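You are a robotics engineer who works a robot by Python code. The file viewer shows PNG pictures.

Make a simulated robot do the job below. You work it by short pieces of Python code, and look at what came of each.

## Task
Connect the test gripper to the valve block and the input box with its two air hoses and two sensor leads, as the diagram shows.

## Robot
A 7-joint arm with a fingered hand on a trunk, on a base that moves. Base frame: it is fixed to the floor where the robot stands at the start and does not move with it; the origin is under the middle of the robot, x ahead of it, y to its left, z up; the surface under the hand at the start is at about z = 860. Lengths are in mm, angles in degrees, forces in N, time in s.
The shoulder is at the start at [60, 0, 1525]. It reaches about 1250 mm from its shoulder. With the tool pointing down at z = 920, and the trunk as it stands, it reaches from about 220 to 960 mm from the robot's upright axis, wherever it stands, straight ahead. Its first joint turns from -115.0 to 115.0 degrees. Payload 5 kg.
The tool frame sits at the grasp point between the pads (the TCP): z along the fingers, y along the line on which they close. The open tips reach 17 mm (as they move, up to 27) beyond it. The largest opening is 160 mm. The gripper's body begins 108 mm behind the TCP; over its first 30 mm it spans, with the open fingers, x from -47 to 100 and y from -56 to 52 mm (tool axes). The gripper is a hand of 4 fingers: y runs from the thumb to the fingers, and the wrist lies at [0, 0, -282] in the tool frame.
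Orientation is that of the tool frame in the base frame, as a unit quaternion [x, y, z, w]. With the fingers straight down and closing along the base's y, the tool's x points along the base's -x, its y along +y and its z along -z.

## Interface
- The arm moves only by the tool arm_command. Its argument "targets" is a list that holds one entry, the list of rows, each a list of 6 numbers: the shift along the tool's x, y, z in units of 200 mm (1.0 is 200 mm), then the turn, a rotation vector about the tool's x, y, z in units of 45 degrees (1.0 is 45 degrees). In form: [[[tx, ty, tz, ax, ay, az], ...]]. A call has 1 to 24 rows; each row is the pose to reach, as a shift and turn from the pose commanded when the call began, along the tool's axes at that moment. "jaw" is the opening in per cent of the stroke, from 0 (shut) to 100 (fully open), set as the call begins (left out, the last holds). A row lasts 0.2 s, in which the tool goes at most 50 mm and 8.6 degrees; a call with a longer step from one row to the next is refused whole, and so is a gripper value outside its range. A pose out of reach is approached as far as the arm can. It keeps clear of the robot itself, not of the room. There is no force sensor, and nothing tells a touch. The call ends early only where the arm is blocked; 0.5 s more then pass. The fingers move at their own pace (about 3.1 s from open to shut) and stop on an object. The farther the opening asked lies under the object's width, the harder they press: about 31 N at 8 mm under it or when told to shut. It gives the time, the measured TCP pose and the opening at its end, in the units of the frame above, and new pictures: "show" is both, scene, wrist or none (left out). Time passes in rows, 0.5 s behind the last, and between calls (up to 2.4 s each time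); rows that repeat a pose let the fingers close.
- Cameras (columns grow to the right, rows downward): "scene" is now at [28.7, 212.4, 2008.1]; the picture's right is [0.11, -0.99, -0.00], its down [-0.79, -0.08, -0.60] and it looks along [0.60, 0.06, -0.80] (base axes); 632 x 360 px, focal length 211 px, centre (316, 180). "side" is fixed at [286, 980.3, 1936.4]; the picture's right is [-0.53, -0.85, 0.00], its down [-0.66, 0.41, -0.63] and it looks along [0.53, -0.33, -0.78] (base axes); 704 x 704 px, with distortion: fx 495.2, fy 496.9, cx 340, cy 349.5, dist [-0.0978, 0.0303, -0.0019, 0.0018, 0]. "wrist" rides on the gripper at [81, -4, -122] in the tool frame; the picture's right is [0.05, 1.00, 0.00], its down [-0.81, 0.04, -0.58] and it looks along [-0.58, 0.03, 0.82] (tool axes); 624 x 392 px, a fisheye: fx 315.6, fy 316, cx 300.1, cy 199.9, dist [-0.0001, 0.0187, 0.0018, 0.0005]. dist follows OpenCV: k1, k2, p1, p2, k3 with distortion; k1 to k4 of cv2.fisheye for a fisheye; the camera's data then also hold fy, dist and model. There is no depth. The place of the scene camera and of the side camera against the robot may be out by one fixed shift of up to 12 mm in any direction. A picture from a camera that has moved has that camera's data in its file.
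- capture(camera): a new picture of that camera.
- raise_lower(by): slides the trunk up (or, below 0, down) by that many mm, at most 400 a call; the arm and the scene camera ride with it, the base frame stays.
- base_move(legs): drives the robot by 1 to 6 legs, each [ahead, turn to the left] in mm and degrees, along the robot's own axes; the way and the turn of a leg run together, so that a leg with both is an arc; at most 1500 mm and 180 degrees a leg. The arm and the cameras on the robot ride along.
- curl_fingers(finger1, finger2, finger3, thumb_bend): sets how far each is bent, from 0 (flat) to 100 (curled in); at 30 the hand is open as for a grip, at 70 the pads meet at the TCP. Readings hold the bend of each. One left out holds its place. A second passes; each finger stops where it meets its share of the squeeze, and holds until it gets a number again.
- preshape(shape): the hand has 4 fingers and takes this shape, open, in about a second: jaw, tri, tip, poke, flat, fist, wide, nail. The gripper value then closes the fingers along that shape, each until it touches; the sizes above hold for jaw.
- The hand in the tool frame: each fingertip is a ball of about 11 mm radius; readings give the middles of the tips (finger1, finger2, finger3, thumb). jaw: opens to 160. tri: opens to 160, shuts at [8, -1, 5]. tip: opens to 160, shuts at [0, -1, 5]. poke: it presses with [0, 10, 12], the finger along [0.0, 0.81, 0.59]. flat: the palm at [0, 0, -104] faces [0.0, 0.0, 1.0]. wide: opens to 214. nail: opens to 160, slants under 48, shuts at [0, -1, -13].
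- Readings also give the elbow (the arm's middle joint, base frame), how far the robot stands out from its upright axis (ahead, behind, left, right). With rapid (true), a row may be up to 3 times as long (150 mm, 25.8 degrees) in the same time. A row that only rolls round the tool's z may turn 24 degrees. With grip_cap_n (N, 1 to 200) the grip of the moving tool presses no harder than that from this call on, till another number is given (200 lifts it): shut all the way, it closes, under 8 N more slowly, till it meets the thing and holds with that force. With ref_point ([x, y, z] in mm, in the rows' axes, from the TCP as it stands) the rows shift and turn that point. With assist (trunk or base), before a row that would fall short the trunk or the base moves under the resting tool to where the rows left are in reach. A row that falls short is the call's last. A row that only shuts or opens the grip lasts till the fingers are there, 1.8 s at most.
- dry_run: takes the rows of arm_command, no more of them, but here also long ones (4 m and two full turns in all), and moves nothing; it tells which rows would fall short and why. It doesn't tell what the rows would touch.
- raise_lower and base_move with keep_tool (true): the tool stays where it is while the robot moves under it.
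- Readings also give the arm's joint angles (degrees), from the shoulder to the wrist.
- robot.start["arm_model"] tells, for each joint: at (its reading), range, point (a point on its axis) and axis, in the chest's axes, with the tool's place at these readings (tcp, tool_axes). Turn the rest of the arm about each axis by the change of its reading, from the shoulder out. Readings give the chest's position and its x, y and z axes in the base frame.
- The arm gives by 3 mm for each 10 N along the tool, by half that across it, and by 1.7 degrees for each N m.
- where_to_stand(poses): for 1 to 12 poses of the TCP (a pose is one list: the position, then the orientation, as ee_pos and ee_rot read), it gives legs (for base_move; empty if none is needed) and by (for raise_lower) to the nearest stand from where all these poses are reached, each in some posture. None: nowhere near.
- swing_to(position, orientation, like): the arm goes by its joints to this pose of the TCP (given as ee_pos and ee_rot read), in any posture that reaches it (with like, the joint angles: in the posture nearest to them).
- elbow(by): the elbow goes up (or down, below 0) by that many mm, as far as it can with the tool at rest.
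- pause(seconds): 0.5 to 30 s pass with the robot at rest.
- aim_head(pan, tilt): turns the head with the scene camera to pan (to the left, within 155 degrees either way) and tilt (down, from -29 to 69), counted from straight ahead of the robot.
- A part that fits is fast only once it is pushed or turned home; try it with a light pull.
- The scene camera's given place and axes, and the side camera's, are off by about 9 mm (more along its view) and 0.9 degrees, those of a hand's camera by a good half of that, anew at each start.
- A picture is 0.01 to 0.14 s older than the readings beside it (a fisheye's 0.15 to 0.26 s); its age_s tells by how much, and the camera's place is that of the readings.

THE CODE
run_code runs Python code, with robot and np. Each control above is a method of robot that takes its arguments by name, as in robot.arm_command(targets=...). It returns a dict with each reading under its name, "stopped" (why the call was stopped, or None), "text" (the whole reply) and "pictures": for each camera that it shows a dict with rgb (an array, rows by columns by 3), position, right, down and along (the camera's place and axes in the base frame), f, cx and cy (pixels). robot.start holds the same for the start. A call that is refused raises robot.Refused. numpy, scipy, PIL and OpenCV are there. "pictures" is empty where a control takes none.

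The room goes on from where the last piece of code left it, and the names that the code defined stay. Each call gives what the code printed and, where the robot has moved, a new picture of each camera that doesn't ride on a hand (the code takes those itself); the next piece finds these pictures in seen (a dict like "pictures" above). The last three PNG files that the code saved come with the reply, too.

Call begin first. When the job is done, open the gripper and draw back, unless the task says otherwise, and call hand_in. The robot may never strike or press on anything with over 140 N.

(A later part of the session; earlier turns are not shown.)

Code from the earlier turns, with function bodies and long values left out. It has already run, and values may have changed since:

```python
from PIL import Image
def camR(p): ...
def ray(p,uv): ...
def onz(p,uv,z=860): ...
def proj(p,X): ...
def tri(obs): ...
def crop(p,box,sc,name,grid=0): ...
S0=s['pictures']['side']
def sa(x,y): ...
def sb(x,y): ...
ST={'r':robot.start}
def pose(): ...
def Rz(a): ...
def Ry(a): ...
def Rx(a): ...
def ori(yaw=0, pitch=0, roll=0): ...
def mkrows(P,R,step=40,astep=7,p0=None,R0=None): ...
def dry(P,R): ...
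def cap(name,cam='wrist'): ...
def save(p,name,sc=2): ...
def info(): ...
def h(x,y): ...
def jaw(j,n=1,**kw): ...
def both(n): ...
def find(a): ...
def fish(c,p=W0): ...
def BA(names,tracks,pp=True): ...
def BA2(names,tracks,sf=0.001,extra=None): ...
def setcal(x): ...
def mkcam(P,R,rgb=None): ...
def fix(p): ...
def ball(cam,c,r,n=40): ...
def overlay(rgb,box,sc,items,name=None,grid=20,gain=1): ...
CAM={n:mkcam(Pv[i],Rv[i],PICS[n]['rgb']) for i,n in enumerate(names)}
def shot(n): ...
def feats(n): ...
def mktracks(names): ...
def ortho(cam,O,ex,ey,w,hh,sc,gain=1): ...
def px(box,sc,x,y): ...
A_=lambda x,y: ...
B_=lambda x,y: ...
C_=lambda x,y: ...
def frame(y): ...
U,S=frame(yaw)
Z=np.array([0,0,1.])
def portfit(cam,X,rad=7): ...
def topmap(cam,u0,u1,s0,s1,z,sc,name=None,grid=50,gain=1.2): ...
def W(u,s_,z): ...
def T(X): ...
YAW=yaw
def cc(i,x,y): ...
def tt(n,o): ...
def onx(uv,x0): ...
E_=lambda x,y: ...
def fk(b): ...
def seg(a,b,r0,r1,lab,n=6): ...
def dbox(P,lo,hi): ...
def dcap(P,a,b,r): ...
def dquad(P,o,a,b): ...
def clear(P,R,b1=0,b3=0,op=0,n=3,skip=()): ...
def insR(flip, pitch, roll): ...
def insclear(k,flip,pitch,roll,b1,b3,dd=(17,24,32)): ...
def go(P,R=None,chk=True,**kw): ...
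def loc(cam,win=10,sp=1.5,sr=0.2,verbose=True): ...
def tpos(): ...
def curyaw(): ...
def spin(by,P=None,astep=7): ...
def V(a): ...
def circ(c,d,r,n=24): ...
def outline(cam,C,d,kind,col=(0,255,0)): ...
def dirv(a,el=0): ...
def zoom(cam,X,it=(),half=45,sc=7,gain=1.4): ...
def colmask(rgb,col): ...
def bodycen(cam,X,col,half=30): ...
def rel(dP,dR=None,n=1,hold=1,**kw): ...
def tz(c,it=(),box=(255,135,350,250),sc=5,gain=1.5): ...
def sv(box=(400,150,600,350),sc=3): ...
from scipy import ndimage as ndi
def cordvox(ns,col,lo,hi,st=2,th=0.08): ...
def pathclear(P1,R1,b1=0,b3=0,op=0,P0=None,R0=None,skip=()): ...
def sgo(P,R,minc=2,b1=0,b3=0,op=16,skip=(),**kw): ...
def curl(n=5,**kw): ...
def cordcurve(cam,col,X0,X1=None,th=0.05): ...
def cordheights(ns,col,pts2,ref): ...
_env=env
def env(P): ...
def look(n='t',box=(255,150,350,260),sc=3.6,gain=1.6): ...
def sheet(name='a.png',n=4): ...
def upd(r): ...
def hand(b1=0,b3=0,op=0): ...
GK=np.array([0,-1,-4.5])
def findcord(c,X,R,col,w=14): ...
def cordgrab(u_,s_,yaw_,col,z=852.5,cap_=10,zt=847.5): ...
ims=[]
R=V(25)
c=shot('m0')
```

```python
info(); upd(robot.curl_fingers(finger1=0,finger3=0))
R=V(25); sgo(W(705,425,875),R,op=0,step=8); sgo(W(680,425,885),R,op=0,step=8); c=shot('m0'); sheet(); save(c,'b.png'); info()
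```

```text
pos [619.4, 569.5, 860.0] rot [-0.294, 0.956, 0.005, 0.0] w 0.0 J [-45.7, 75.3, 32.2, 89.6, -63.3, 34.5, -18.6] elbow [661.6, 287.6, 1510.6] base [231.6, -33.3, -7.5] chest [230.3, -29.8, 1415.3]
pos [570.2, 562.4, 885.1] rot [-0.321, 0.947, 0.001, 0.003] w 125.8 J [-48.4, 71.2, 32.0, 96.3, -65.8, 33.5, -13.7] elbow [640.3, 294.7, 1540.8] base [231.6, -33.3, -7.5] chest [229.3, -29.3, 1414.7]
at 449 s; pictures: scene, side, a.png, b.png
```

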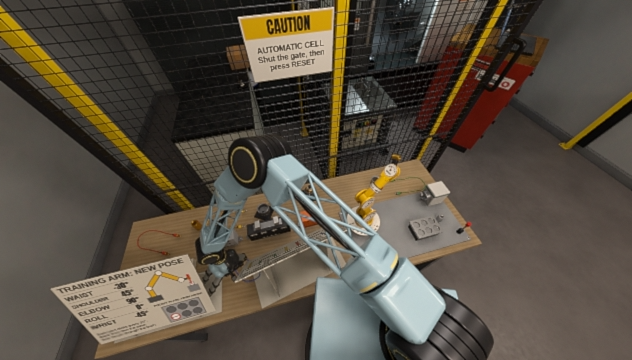

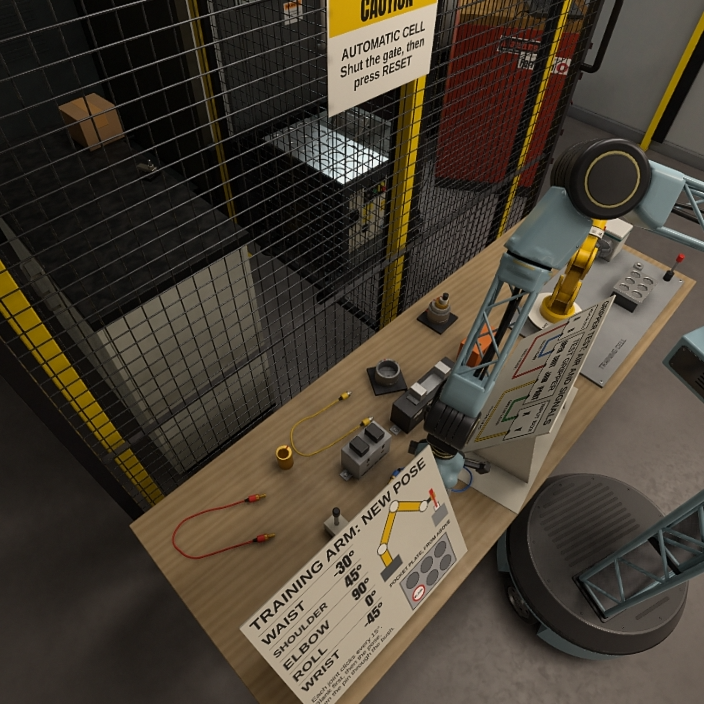

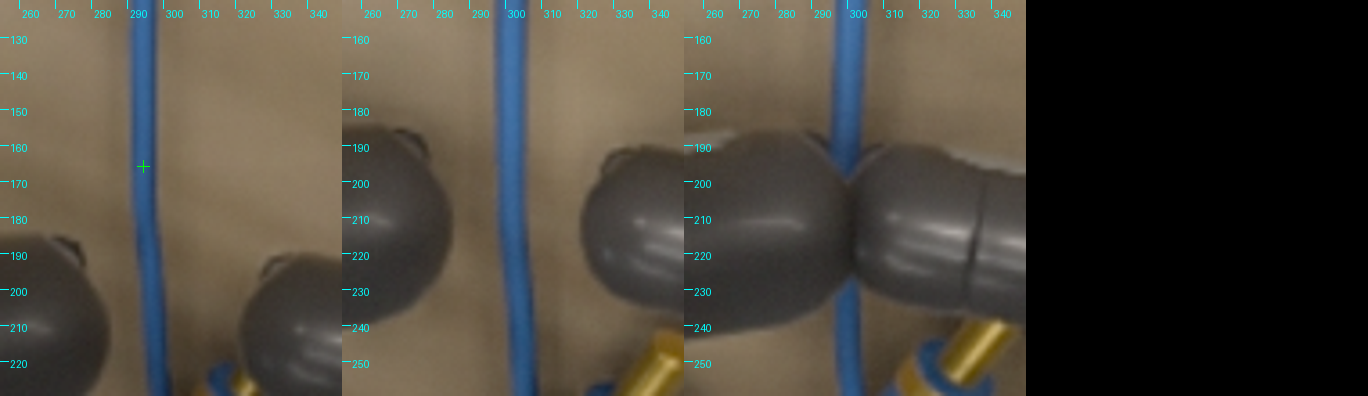

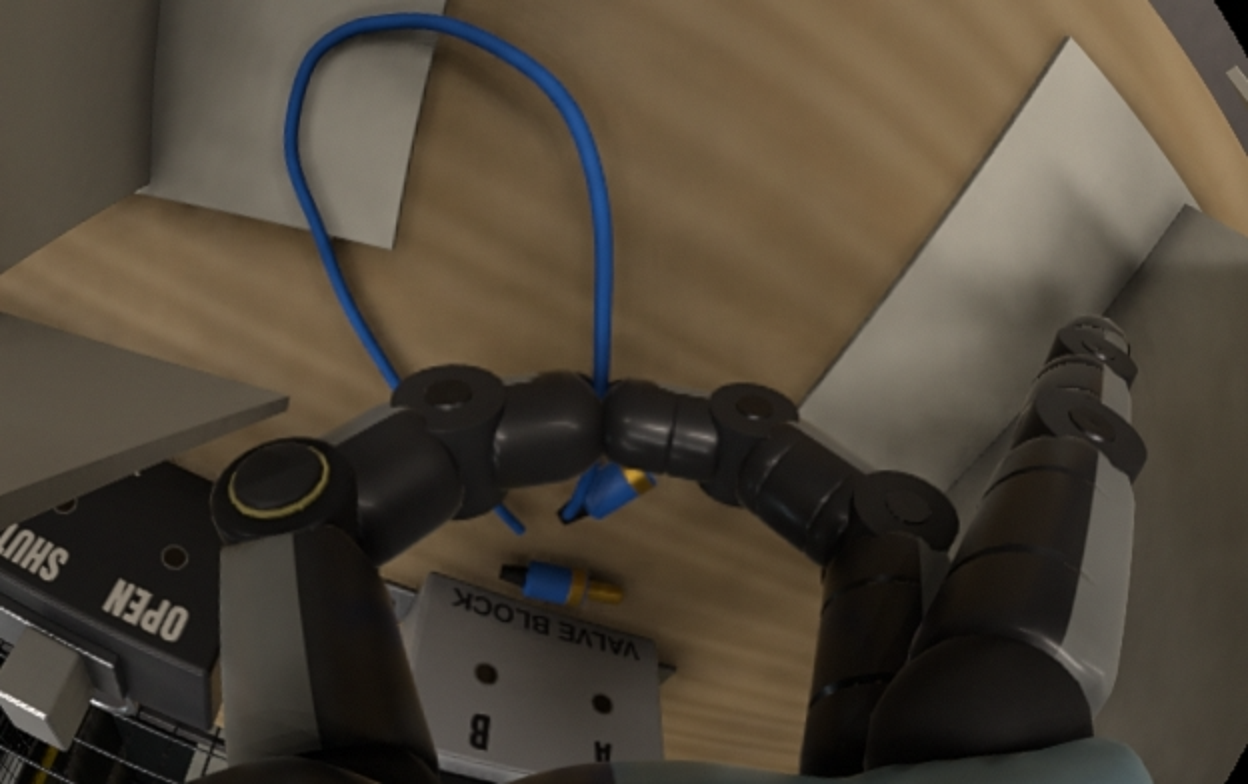

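```python
R=V(15)
sgo(W(705,415,930),V(20),op=0,step=10); sgo(W(735,410,965),R,op=0,step=10); upd(robot.pause(seconds=1.5)); c=shot('m1'); save(c,'a.png'); q=cap('s','side'); overlay(q['rgb'],(340,400,460,520),7,[],'b.png',10)
```

```text
at 455 s; pictures: scene, side, a.png, b.png
```

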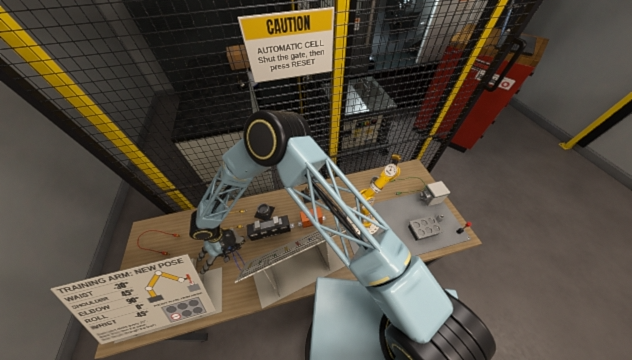

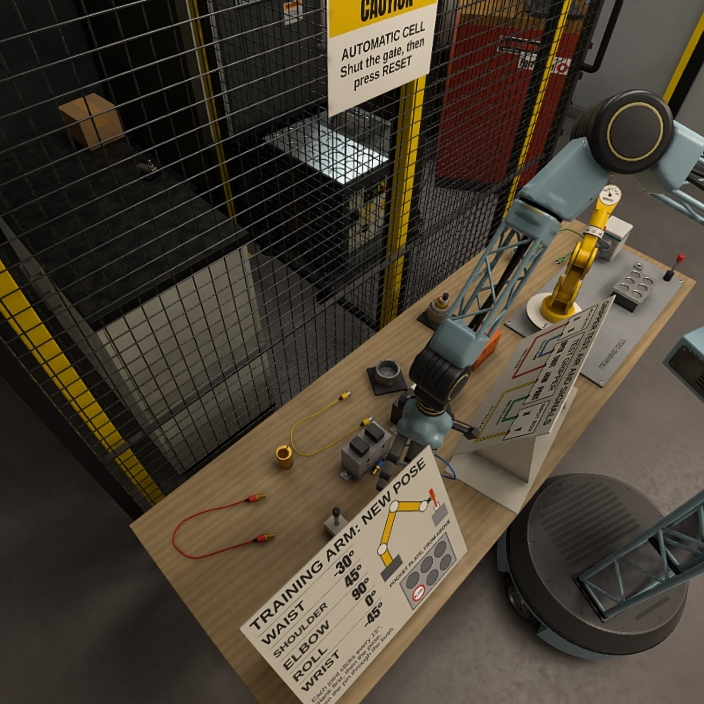

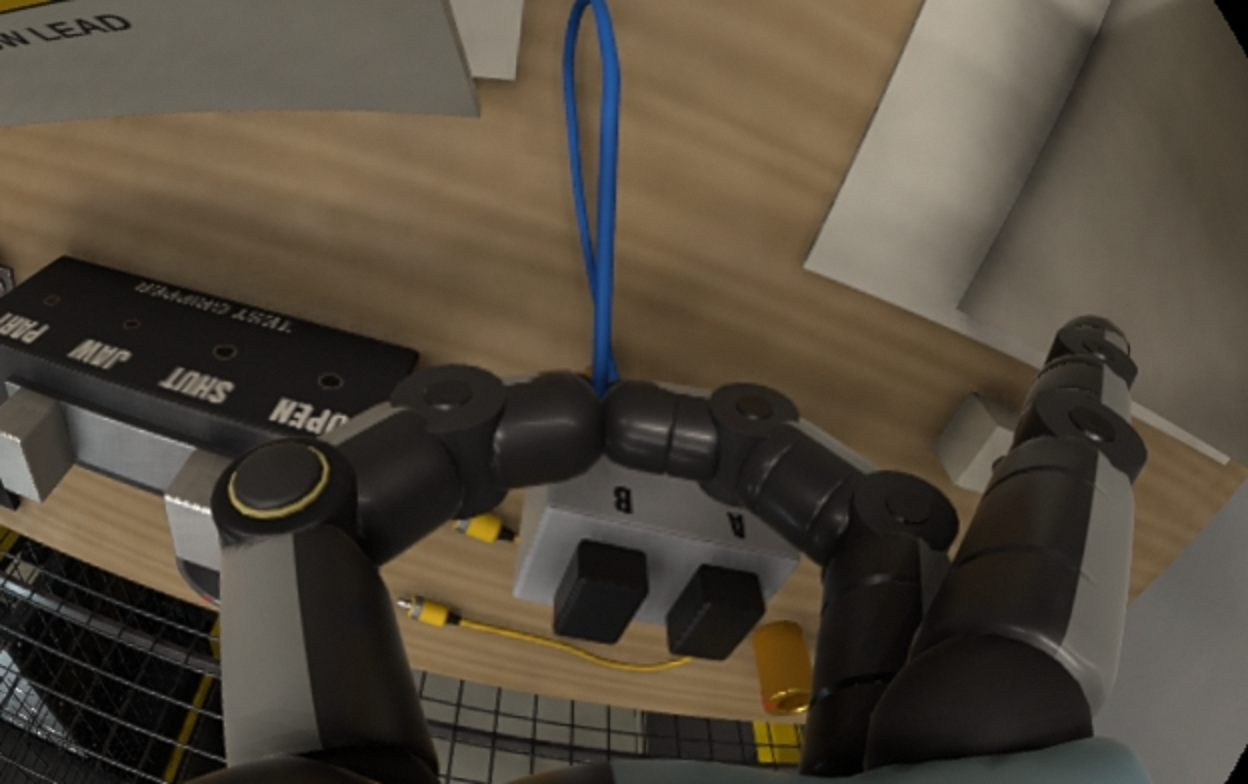

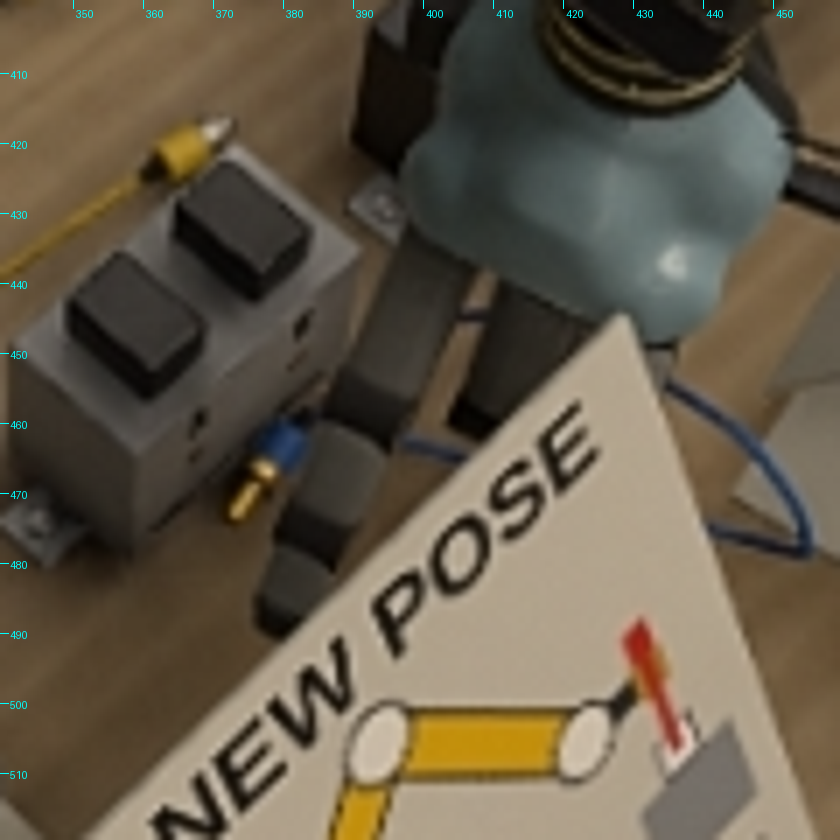

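```python
sgo(W(742,408,937),R,op=0,step=8); sgo(W(705,418,922),V(18),op=0,step=8); c0=shot('m2'); sgo(W(682,424,885),V(20),op=0,step=8); upd(robot.pause(seconds=1)); c=shot('m3')
Image.fromarray(np.vstack([c0['rgb'][100:350],c['rgb'][100:350]])).resize((1248,1000)).save('a.png')
```

```text
at 461 s; pictures: scene, side, a.png
```

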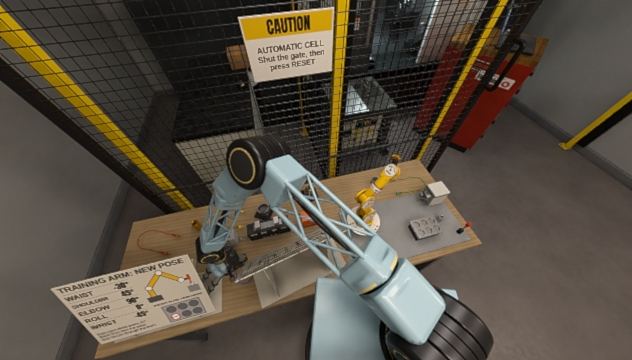

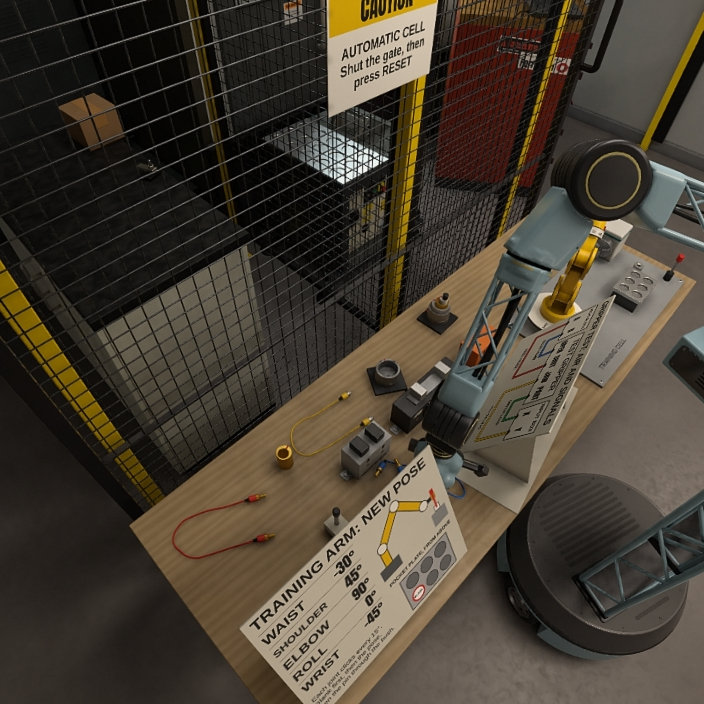

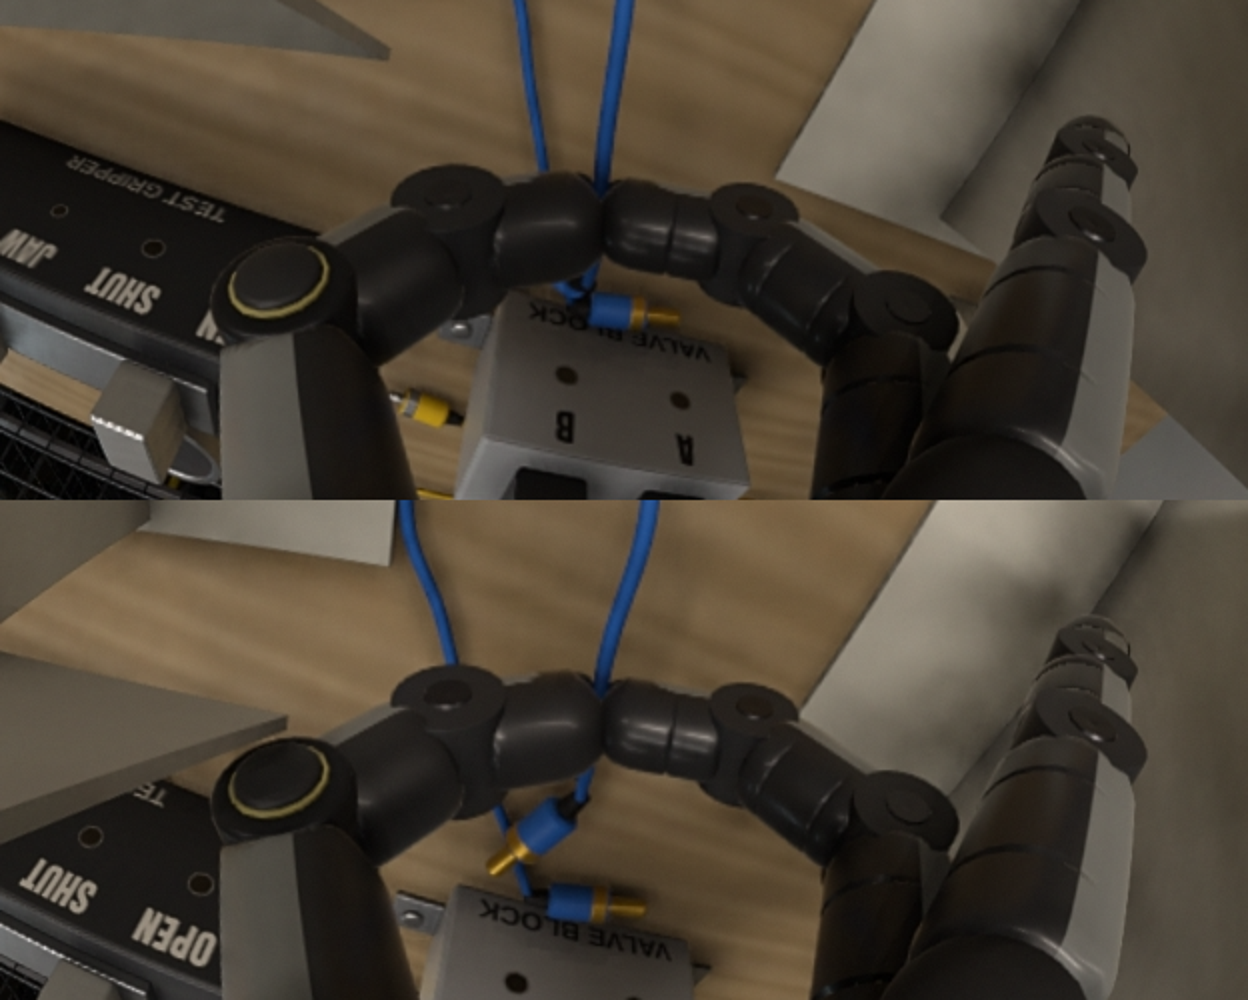

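```python
sgo(W(676,428,858),V(25),op=0,step=6,minc=-2)
jaw(15,1); jaw(15,2); sgo(W(700,420,960),V(20),step=15,minc=-2); sgo(W(770,420,990),V(0)); 
r=upd(robot.preshape(shape='tip')); jaw(19,1); jaw(19,1); r=jaw(19,2); print(r['width'])
sgo(W(765,425,940),V(0),hold=2)
c=shot('m4'); save(c,'a.png'); topmap(c,700,820,370,500,857.5,8,'b.png',10)
```

```text
31.5
at 475 s; pictures: scene, side, a.png, b.png
```

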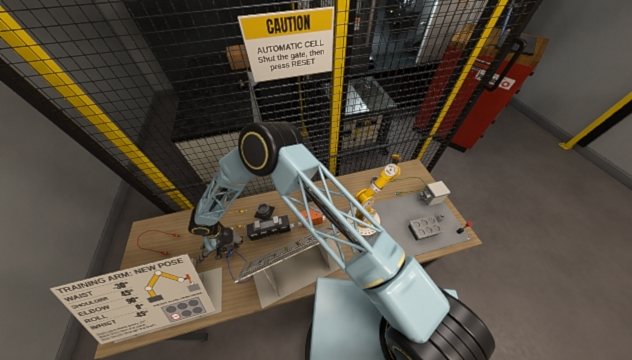

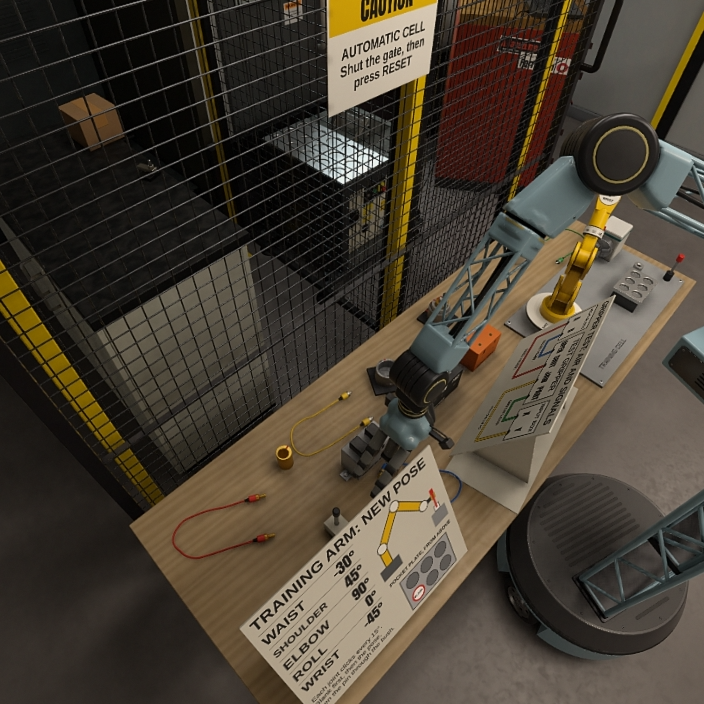

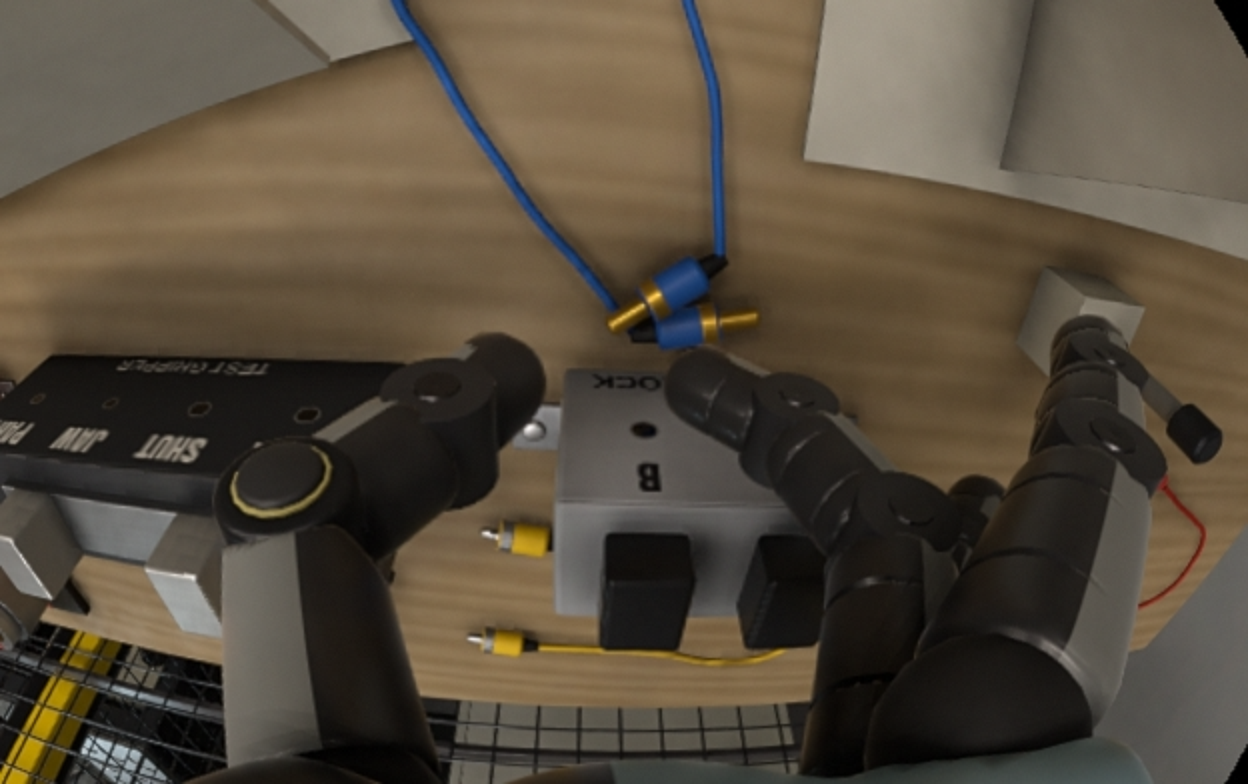

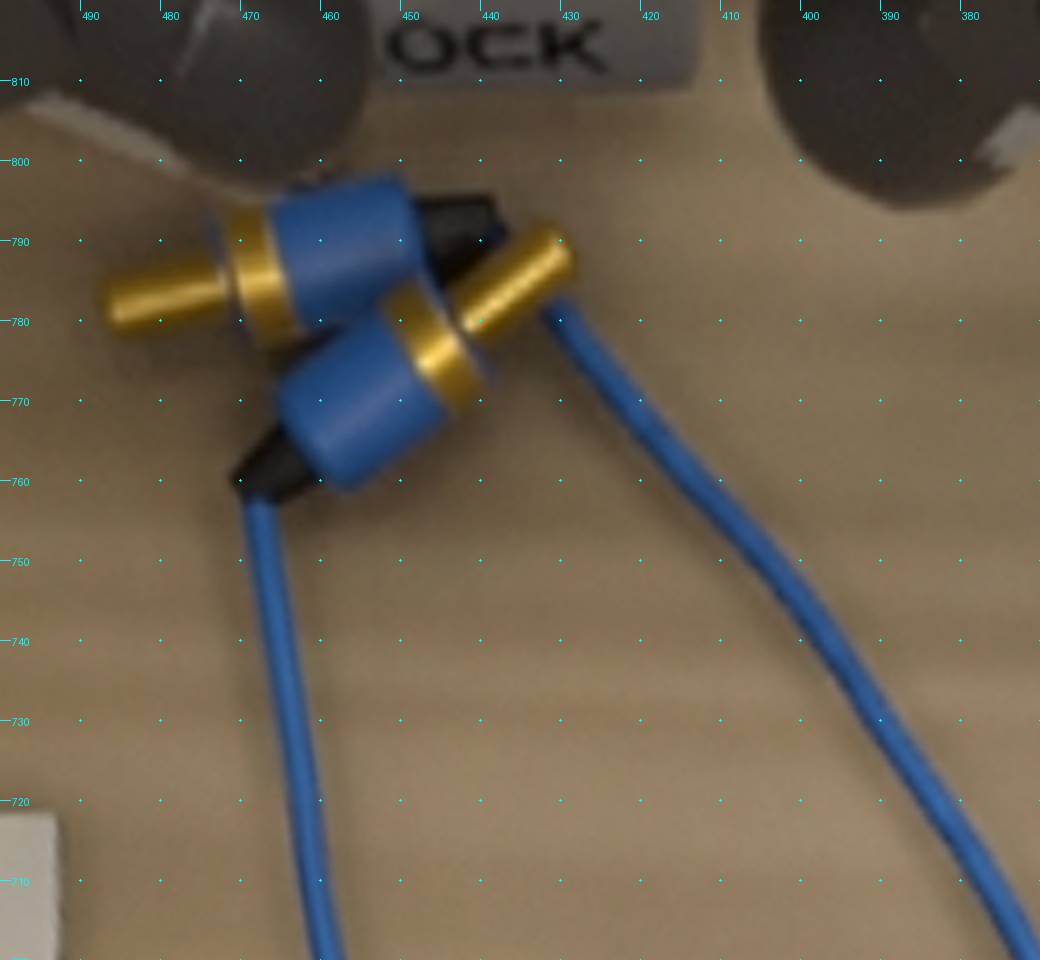

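```python
def cordgrab(u_,s_,R,col,z=852.5,cap_=10,zt=847.5,lift=12,minc=0):
    X=W(u_,s_,z)
    sgo(X-R@GK+35*Z,R,op=0,hold=2,minc=minc); c=shot('cg'); X,a=findcord(c,X,R,col); print('cord at',T(X),'skew',round(a,1))
    ims.append(tz(c,[(proj(c,X),(0,255,0))],box=(255,120,350,230),sc=3.6))
    P=X-R@GK; P[2]=zt+z-852.5
    go(P,R,step=10,hold=2); look()
    jaw(0,1,grip_cap_n=cap_); upd(robot.curl_fingers(finger1=0,finger3=0)); rel(lift*Z,n=2); look()
ims=[]; sgo(W(760,430,990),V(0)); upd(robot.preshape(shape='nail')); jaw(10,1); jaw(10,1); r=jaw(10,2); print(r['width'])
R=ori(YAW+5,-4); print(clear(W(733,464,848),R))
cordgrab(733,464,R,'blue',lift=7)
R=ori(YAW+8,-4); sgo(W(690,440,855),R,op=0,step=5,minc=-1); upd(robot.pause(seconds=1)); c=shot('m5'); sheet(); save(c,'b.png')
```

```text
go: off by [2.7 1.3 1.6]
16.7
[(-11.6, 'rib2', 'f1'), (1.4, 'table', 'f3'), (17.3, 'lever', 'f3')]
Traceback (most recent call last):
  File "code65", line 11, in <module>
    cordgrab(733,464,R,'blue',lift=7)
    ~~~~~~~~^^^^^^^^^^^^^^^^^^^^^^^^^
  File "code65", line 4, in cordgrab
    sgo(X-R@GK+35*Z,R,op=0,hold=2,minc=minc); c=shot('cg'); X,a=findcord(c,X,R,col); print('cord at',T(X),'skew',round(a,1))
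    ~~~^^^^^^^^^^^^^^^^^^^^^^^^^^^^^^^^^^^^^
  File "code32", line 8, in sgo
    if c[0]<minc: raise RuntimeError('clearance %s'%(c,))
                  ^^^^^^^^^^^^^^^^^^^^^^^^^^^^^^^^^^^^^^^
RuntimeError: clearance (-12.4, 'rib2', 'f1', np.float64(0.93))
at 481 s; pictures: scene, side
```

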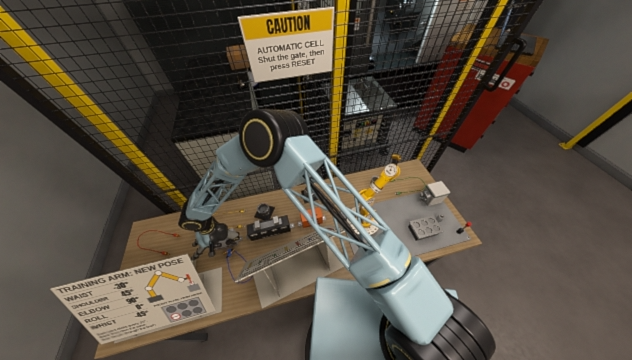

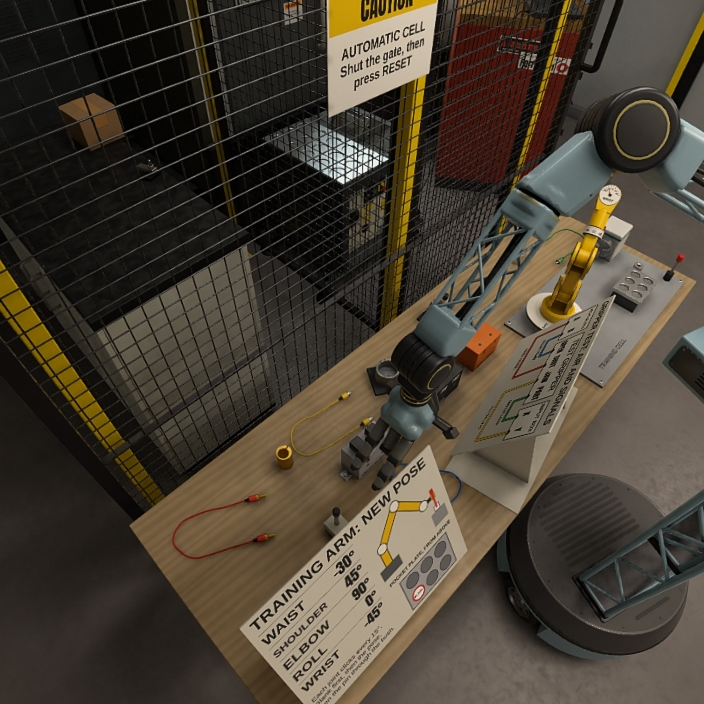

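```python
R=ori(YAW-8,-3); print(clear(W(738,464,848),R))
cordgrab(738,464.5,R,'blue',lift=7)
sgo(W(722,440,856),R,op=0,step=5,minc=-1); sgo(W(696,434,856),ori(YAW-3,-3),op=0,step=5,minc=-1); upd(robot.pause(seconds=1)); c=shot('m5'); sheet(); save(c,'b.png')
```

```text
[(1.9, 'table', 'f3'), (9.9, 'rib2', 'f1'), (16.9, 'valve', 'f3')]
go: off by [ 0.2 -2.7 -1.4]
cord at [738.1 465.  852.5] skew 15.8
go: off by [-2.4  1.2  2.1]
t 483.9 [736.1 467.4 849.3] 16.5 [-0.4, 19.2, -11.2] [-0.3, -20.7, -14.4] [2.0, 71.0, 2.0, 57.0]
t 487.8 [737.2 466.7 855.8] 128.9 [-0.3, 7.7, -9.8] [0.0, -11.4, -13.7] [0.0, 75.0, 5.0, 83.0]
at 493 s; pictures: scene, side, a.png, b.png
```

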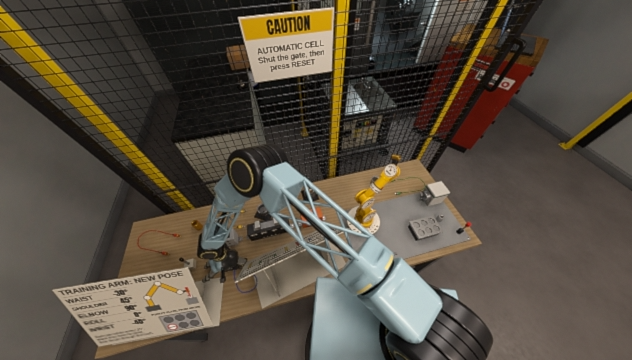

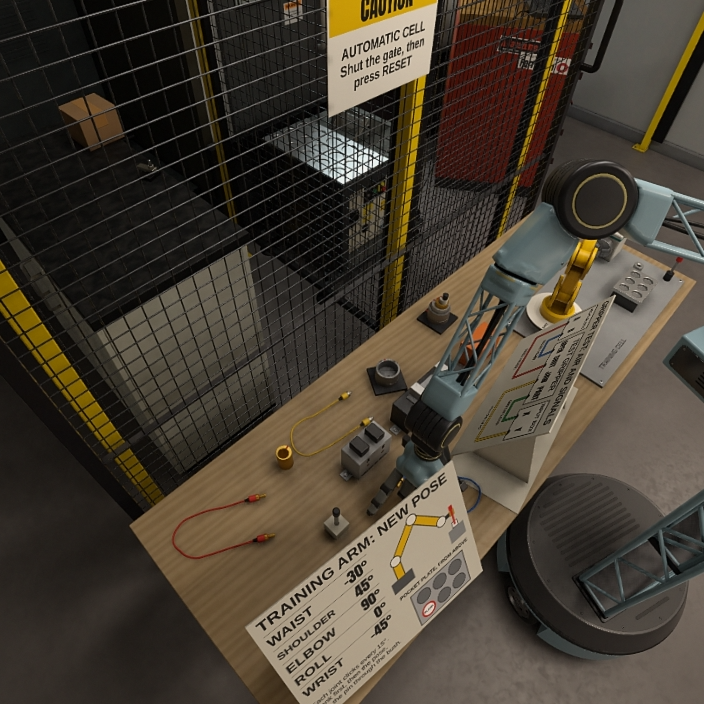

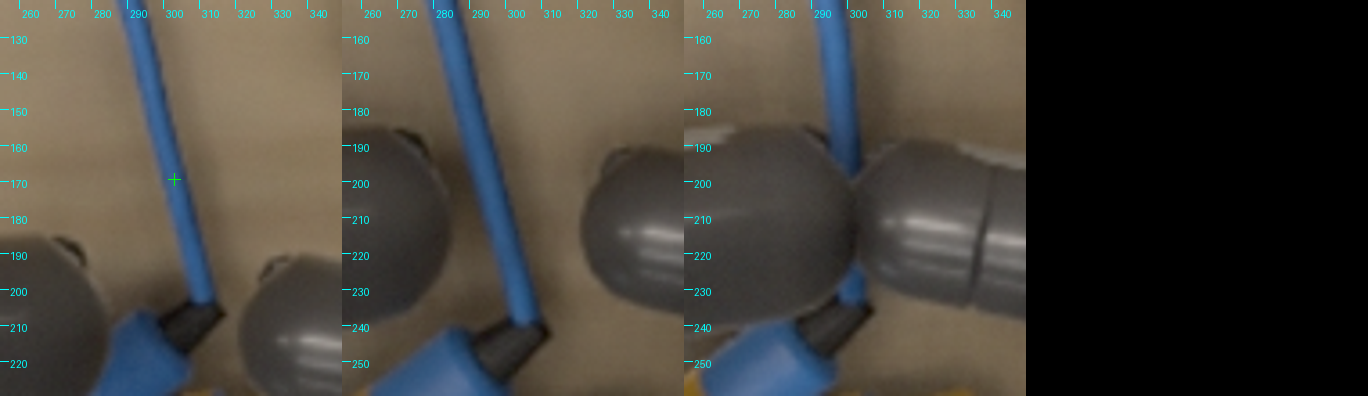

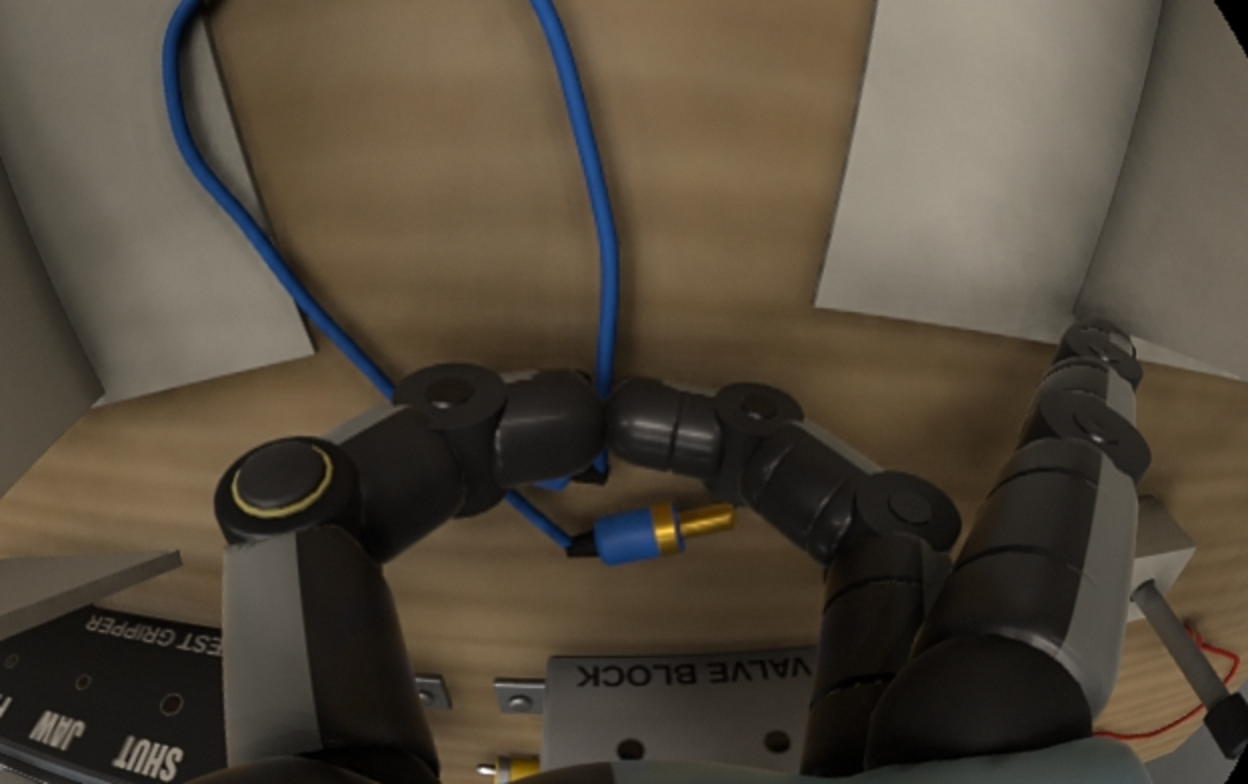

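```python
print('base corner now',T(onz(c,h(815,305),853.5)),'rib tip now',T(onz(c,h(1073,317),853.5)),'edge pt',T(onz(c,h(876,2),853.5)))
print('before',T(onz(CAM['m4'],h(804,160),853.5)),T(onz(CAM['m4'],h(1000,168),853.5)))
q=cap('s','side')
print('top R',T(onz(S0,(428,447),1150)),T(onz(q,(452,460),1150)),'top L',T(onz(S0,(239,629),1150)),T(onz(q,(246,626),1150)))
info(); print(ST['r']['fingertips']); P,R=pose(); print([T(P+R@f) for f in ST['r']['fingertips']])
Image.fromarray(np.hstack([np.array(crop(k,(220,420,520,704),2.4,None)) for k in (S0,q)])).save('a.png')
```

```text
base corner now [670.7 485.4 853.5] rib tip now [670.1 570.2 853.5] edge pt [597.3 492.1 853.5]
before [719.1 494.8 853.5] [708.4 578.3 853.5]
top R [ 677.4  496.9 1150. ] [ 631.7  486.6 1150. ] top L [ 677.7  917.5 1150. ] [ 673.9  907.6 1150. ]
pos [582.9, 574.5, 854.8] rot [-0.083, 0.996, -0.004, -0.025] w 126.7 J [-49.8, 74.6, 29.3, 89.7, -55.0, 32.9, 2.7] elbow [637.4, 310.1, 1513.2] base [231.6, -33.3, -7.5] chest [230.3, -29.7, 1416.1]
[[30.2, 126.1, -15.5], [-0.3, 7.7, -9.8], [-29.9, 126.1, -15.8], [0.0, -11.4, -13.7]]
[array([671.5, 561.2, 871.3]), array([695.3, 441.3, 864.5]), array([731.4, 558. , 868.6]), array([694.2, 422.3, 868.5])]
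at 493 s; pictures: a.png
```

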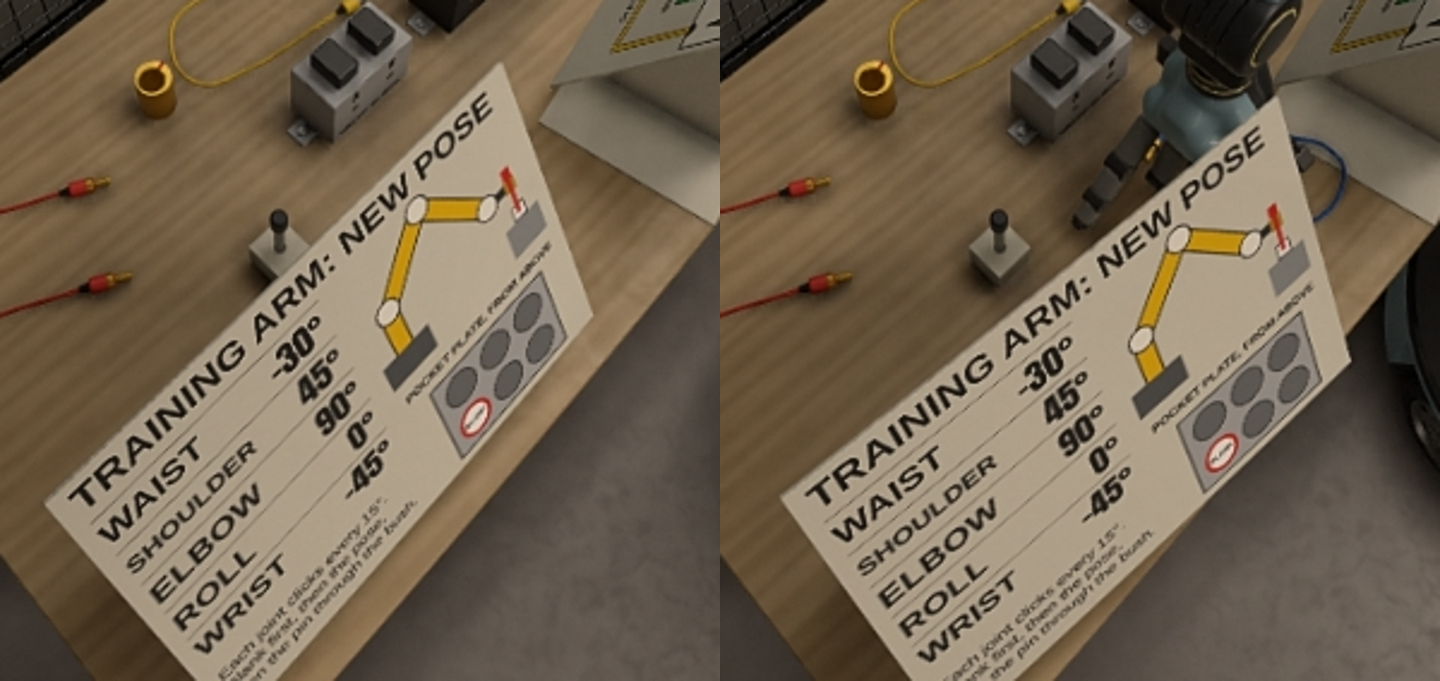

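```python
SG={}
def setsign(k,old,new):
    old=np.array(old,float);new=np.array(new,float); a=np.arctan2(*(old[1]-old[0])[::-1])-np.arctan2(*(new[1]-new[0])[::-1])
    SG[k]=(np.array([[np.cos(a),-np.sin(a)],[np.sin(a),np.cos(a)]]),new.mean(0),old.mean(0))
def toold(k,P):
    if k not in SG: return P
    M,n,o=SG[k]; Q=P.copy(); Q[:,:2]=(P[:,:2]-n)@M.T+o; return Q
def env(P):
    D=_env(P); D['fence']=1250-P[:,0]
    Q=toold(2,P); D['sign2']=dquad(Q,(525,496,905),(525,920,905),(679,496,1158))
    def rib(s_): 
        # triangle under the face
        return np.maximum(dbox(Q,[530,s_-2.5,850],[710,s_+2.5,1150]),((Q[:,0]-710)*0.98+(Q[:,2]-850)*0.17))
    D['rib2']=np.minimum(rib(580),rib(838)); D['base2']=dbox(Q,[515,494,845],[719,922,853.5])
    Q=toold(1,P); D['sign']=dquad(Q,(761.3,-52.5,925),(685.2,361.1,925),(615.6,-79.3,1174.6))
    return D
setsign(2,[(677.4,496.9),(677.7,917.5)],[(631.7,486.6),(673.9,907.6)])
rel(-8*S+3*U,n=2); rel(-4*Z)
jaw(14,1); jaw(14,2); rel(60*Z,n=4); sgo(W(745,425,985),V(0),step=15); sgo(W(755,425,960),ori(YAW,-14),hold=2)
c=shot('m6'); save(c,'a.png'); topmap(c,620,820,340,520,857.5,6,'b.png',10)
```

```text
at 501 s; pictures: scene, side, a.png, b.png
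```

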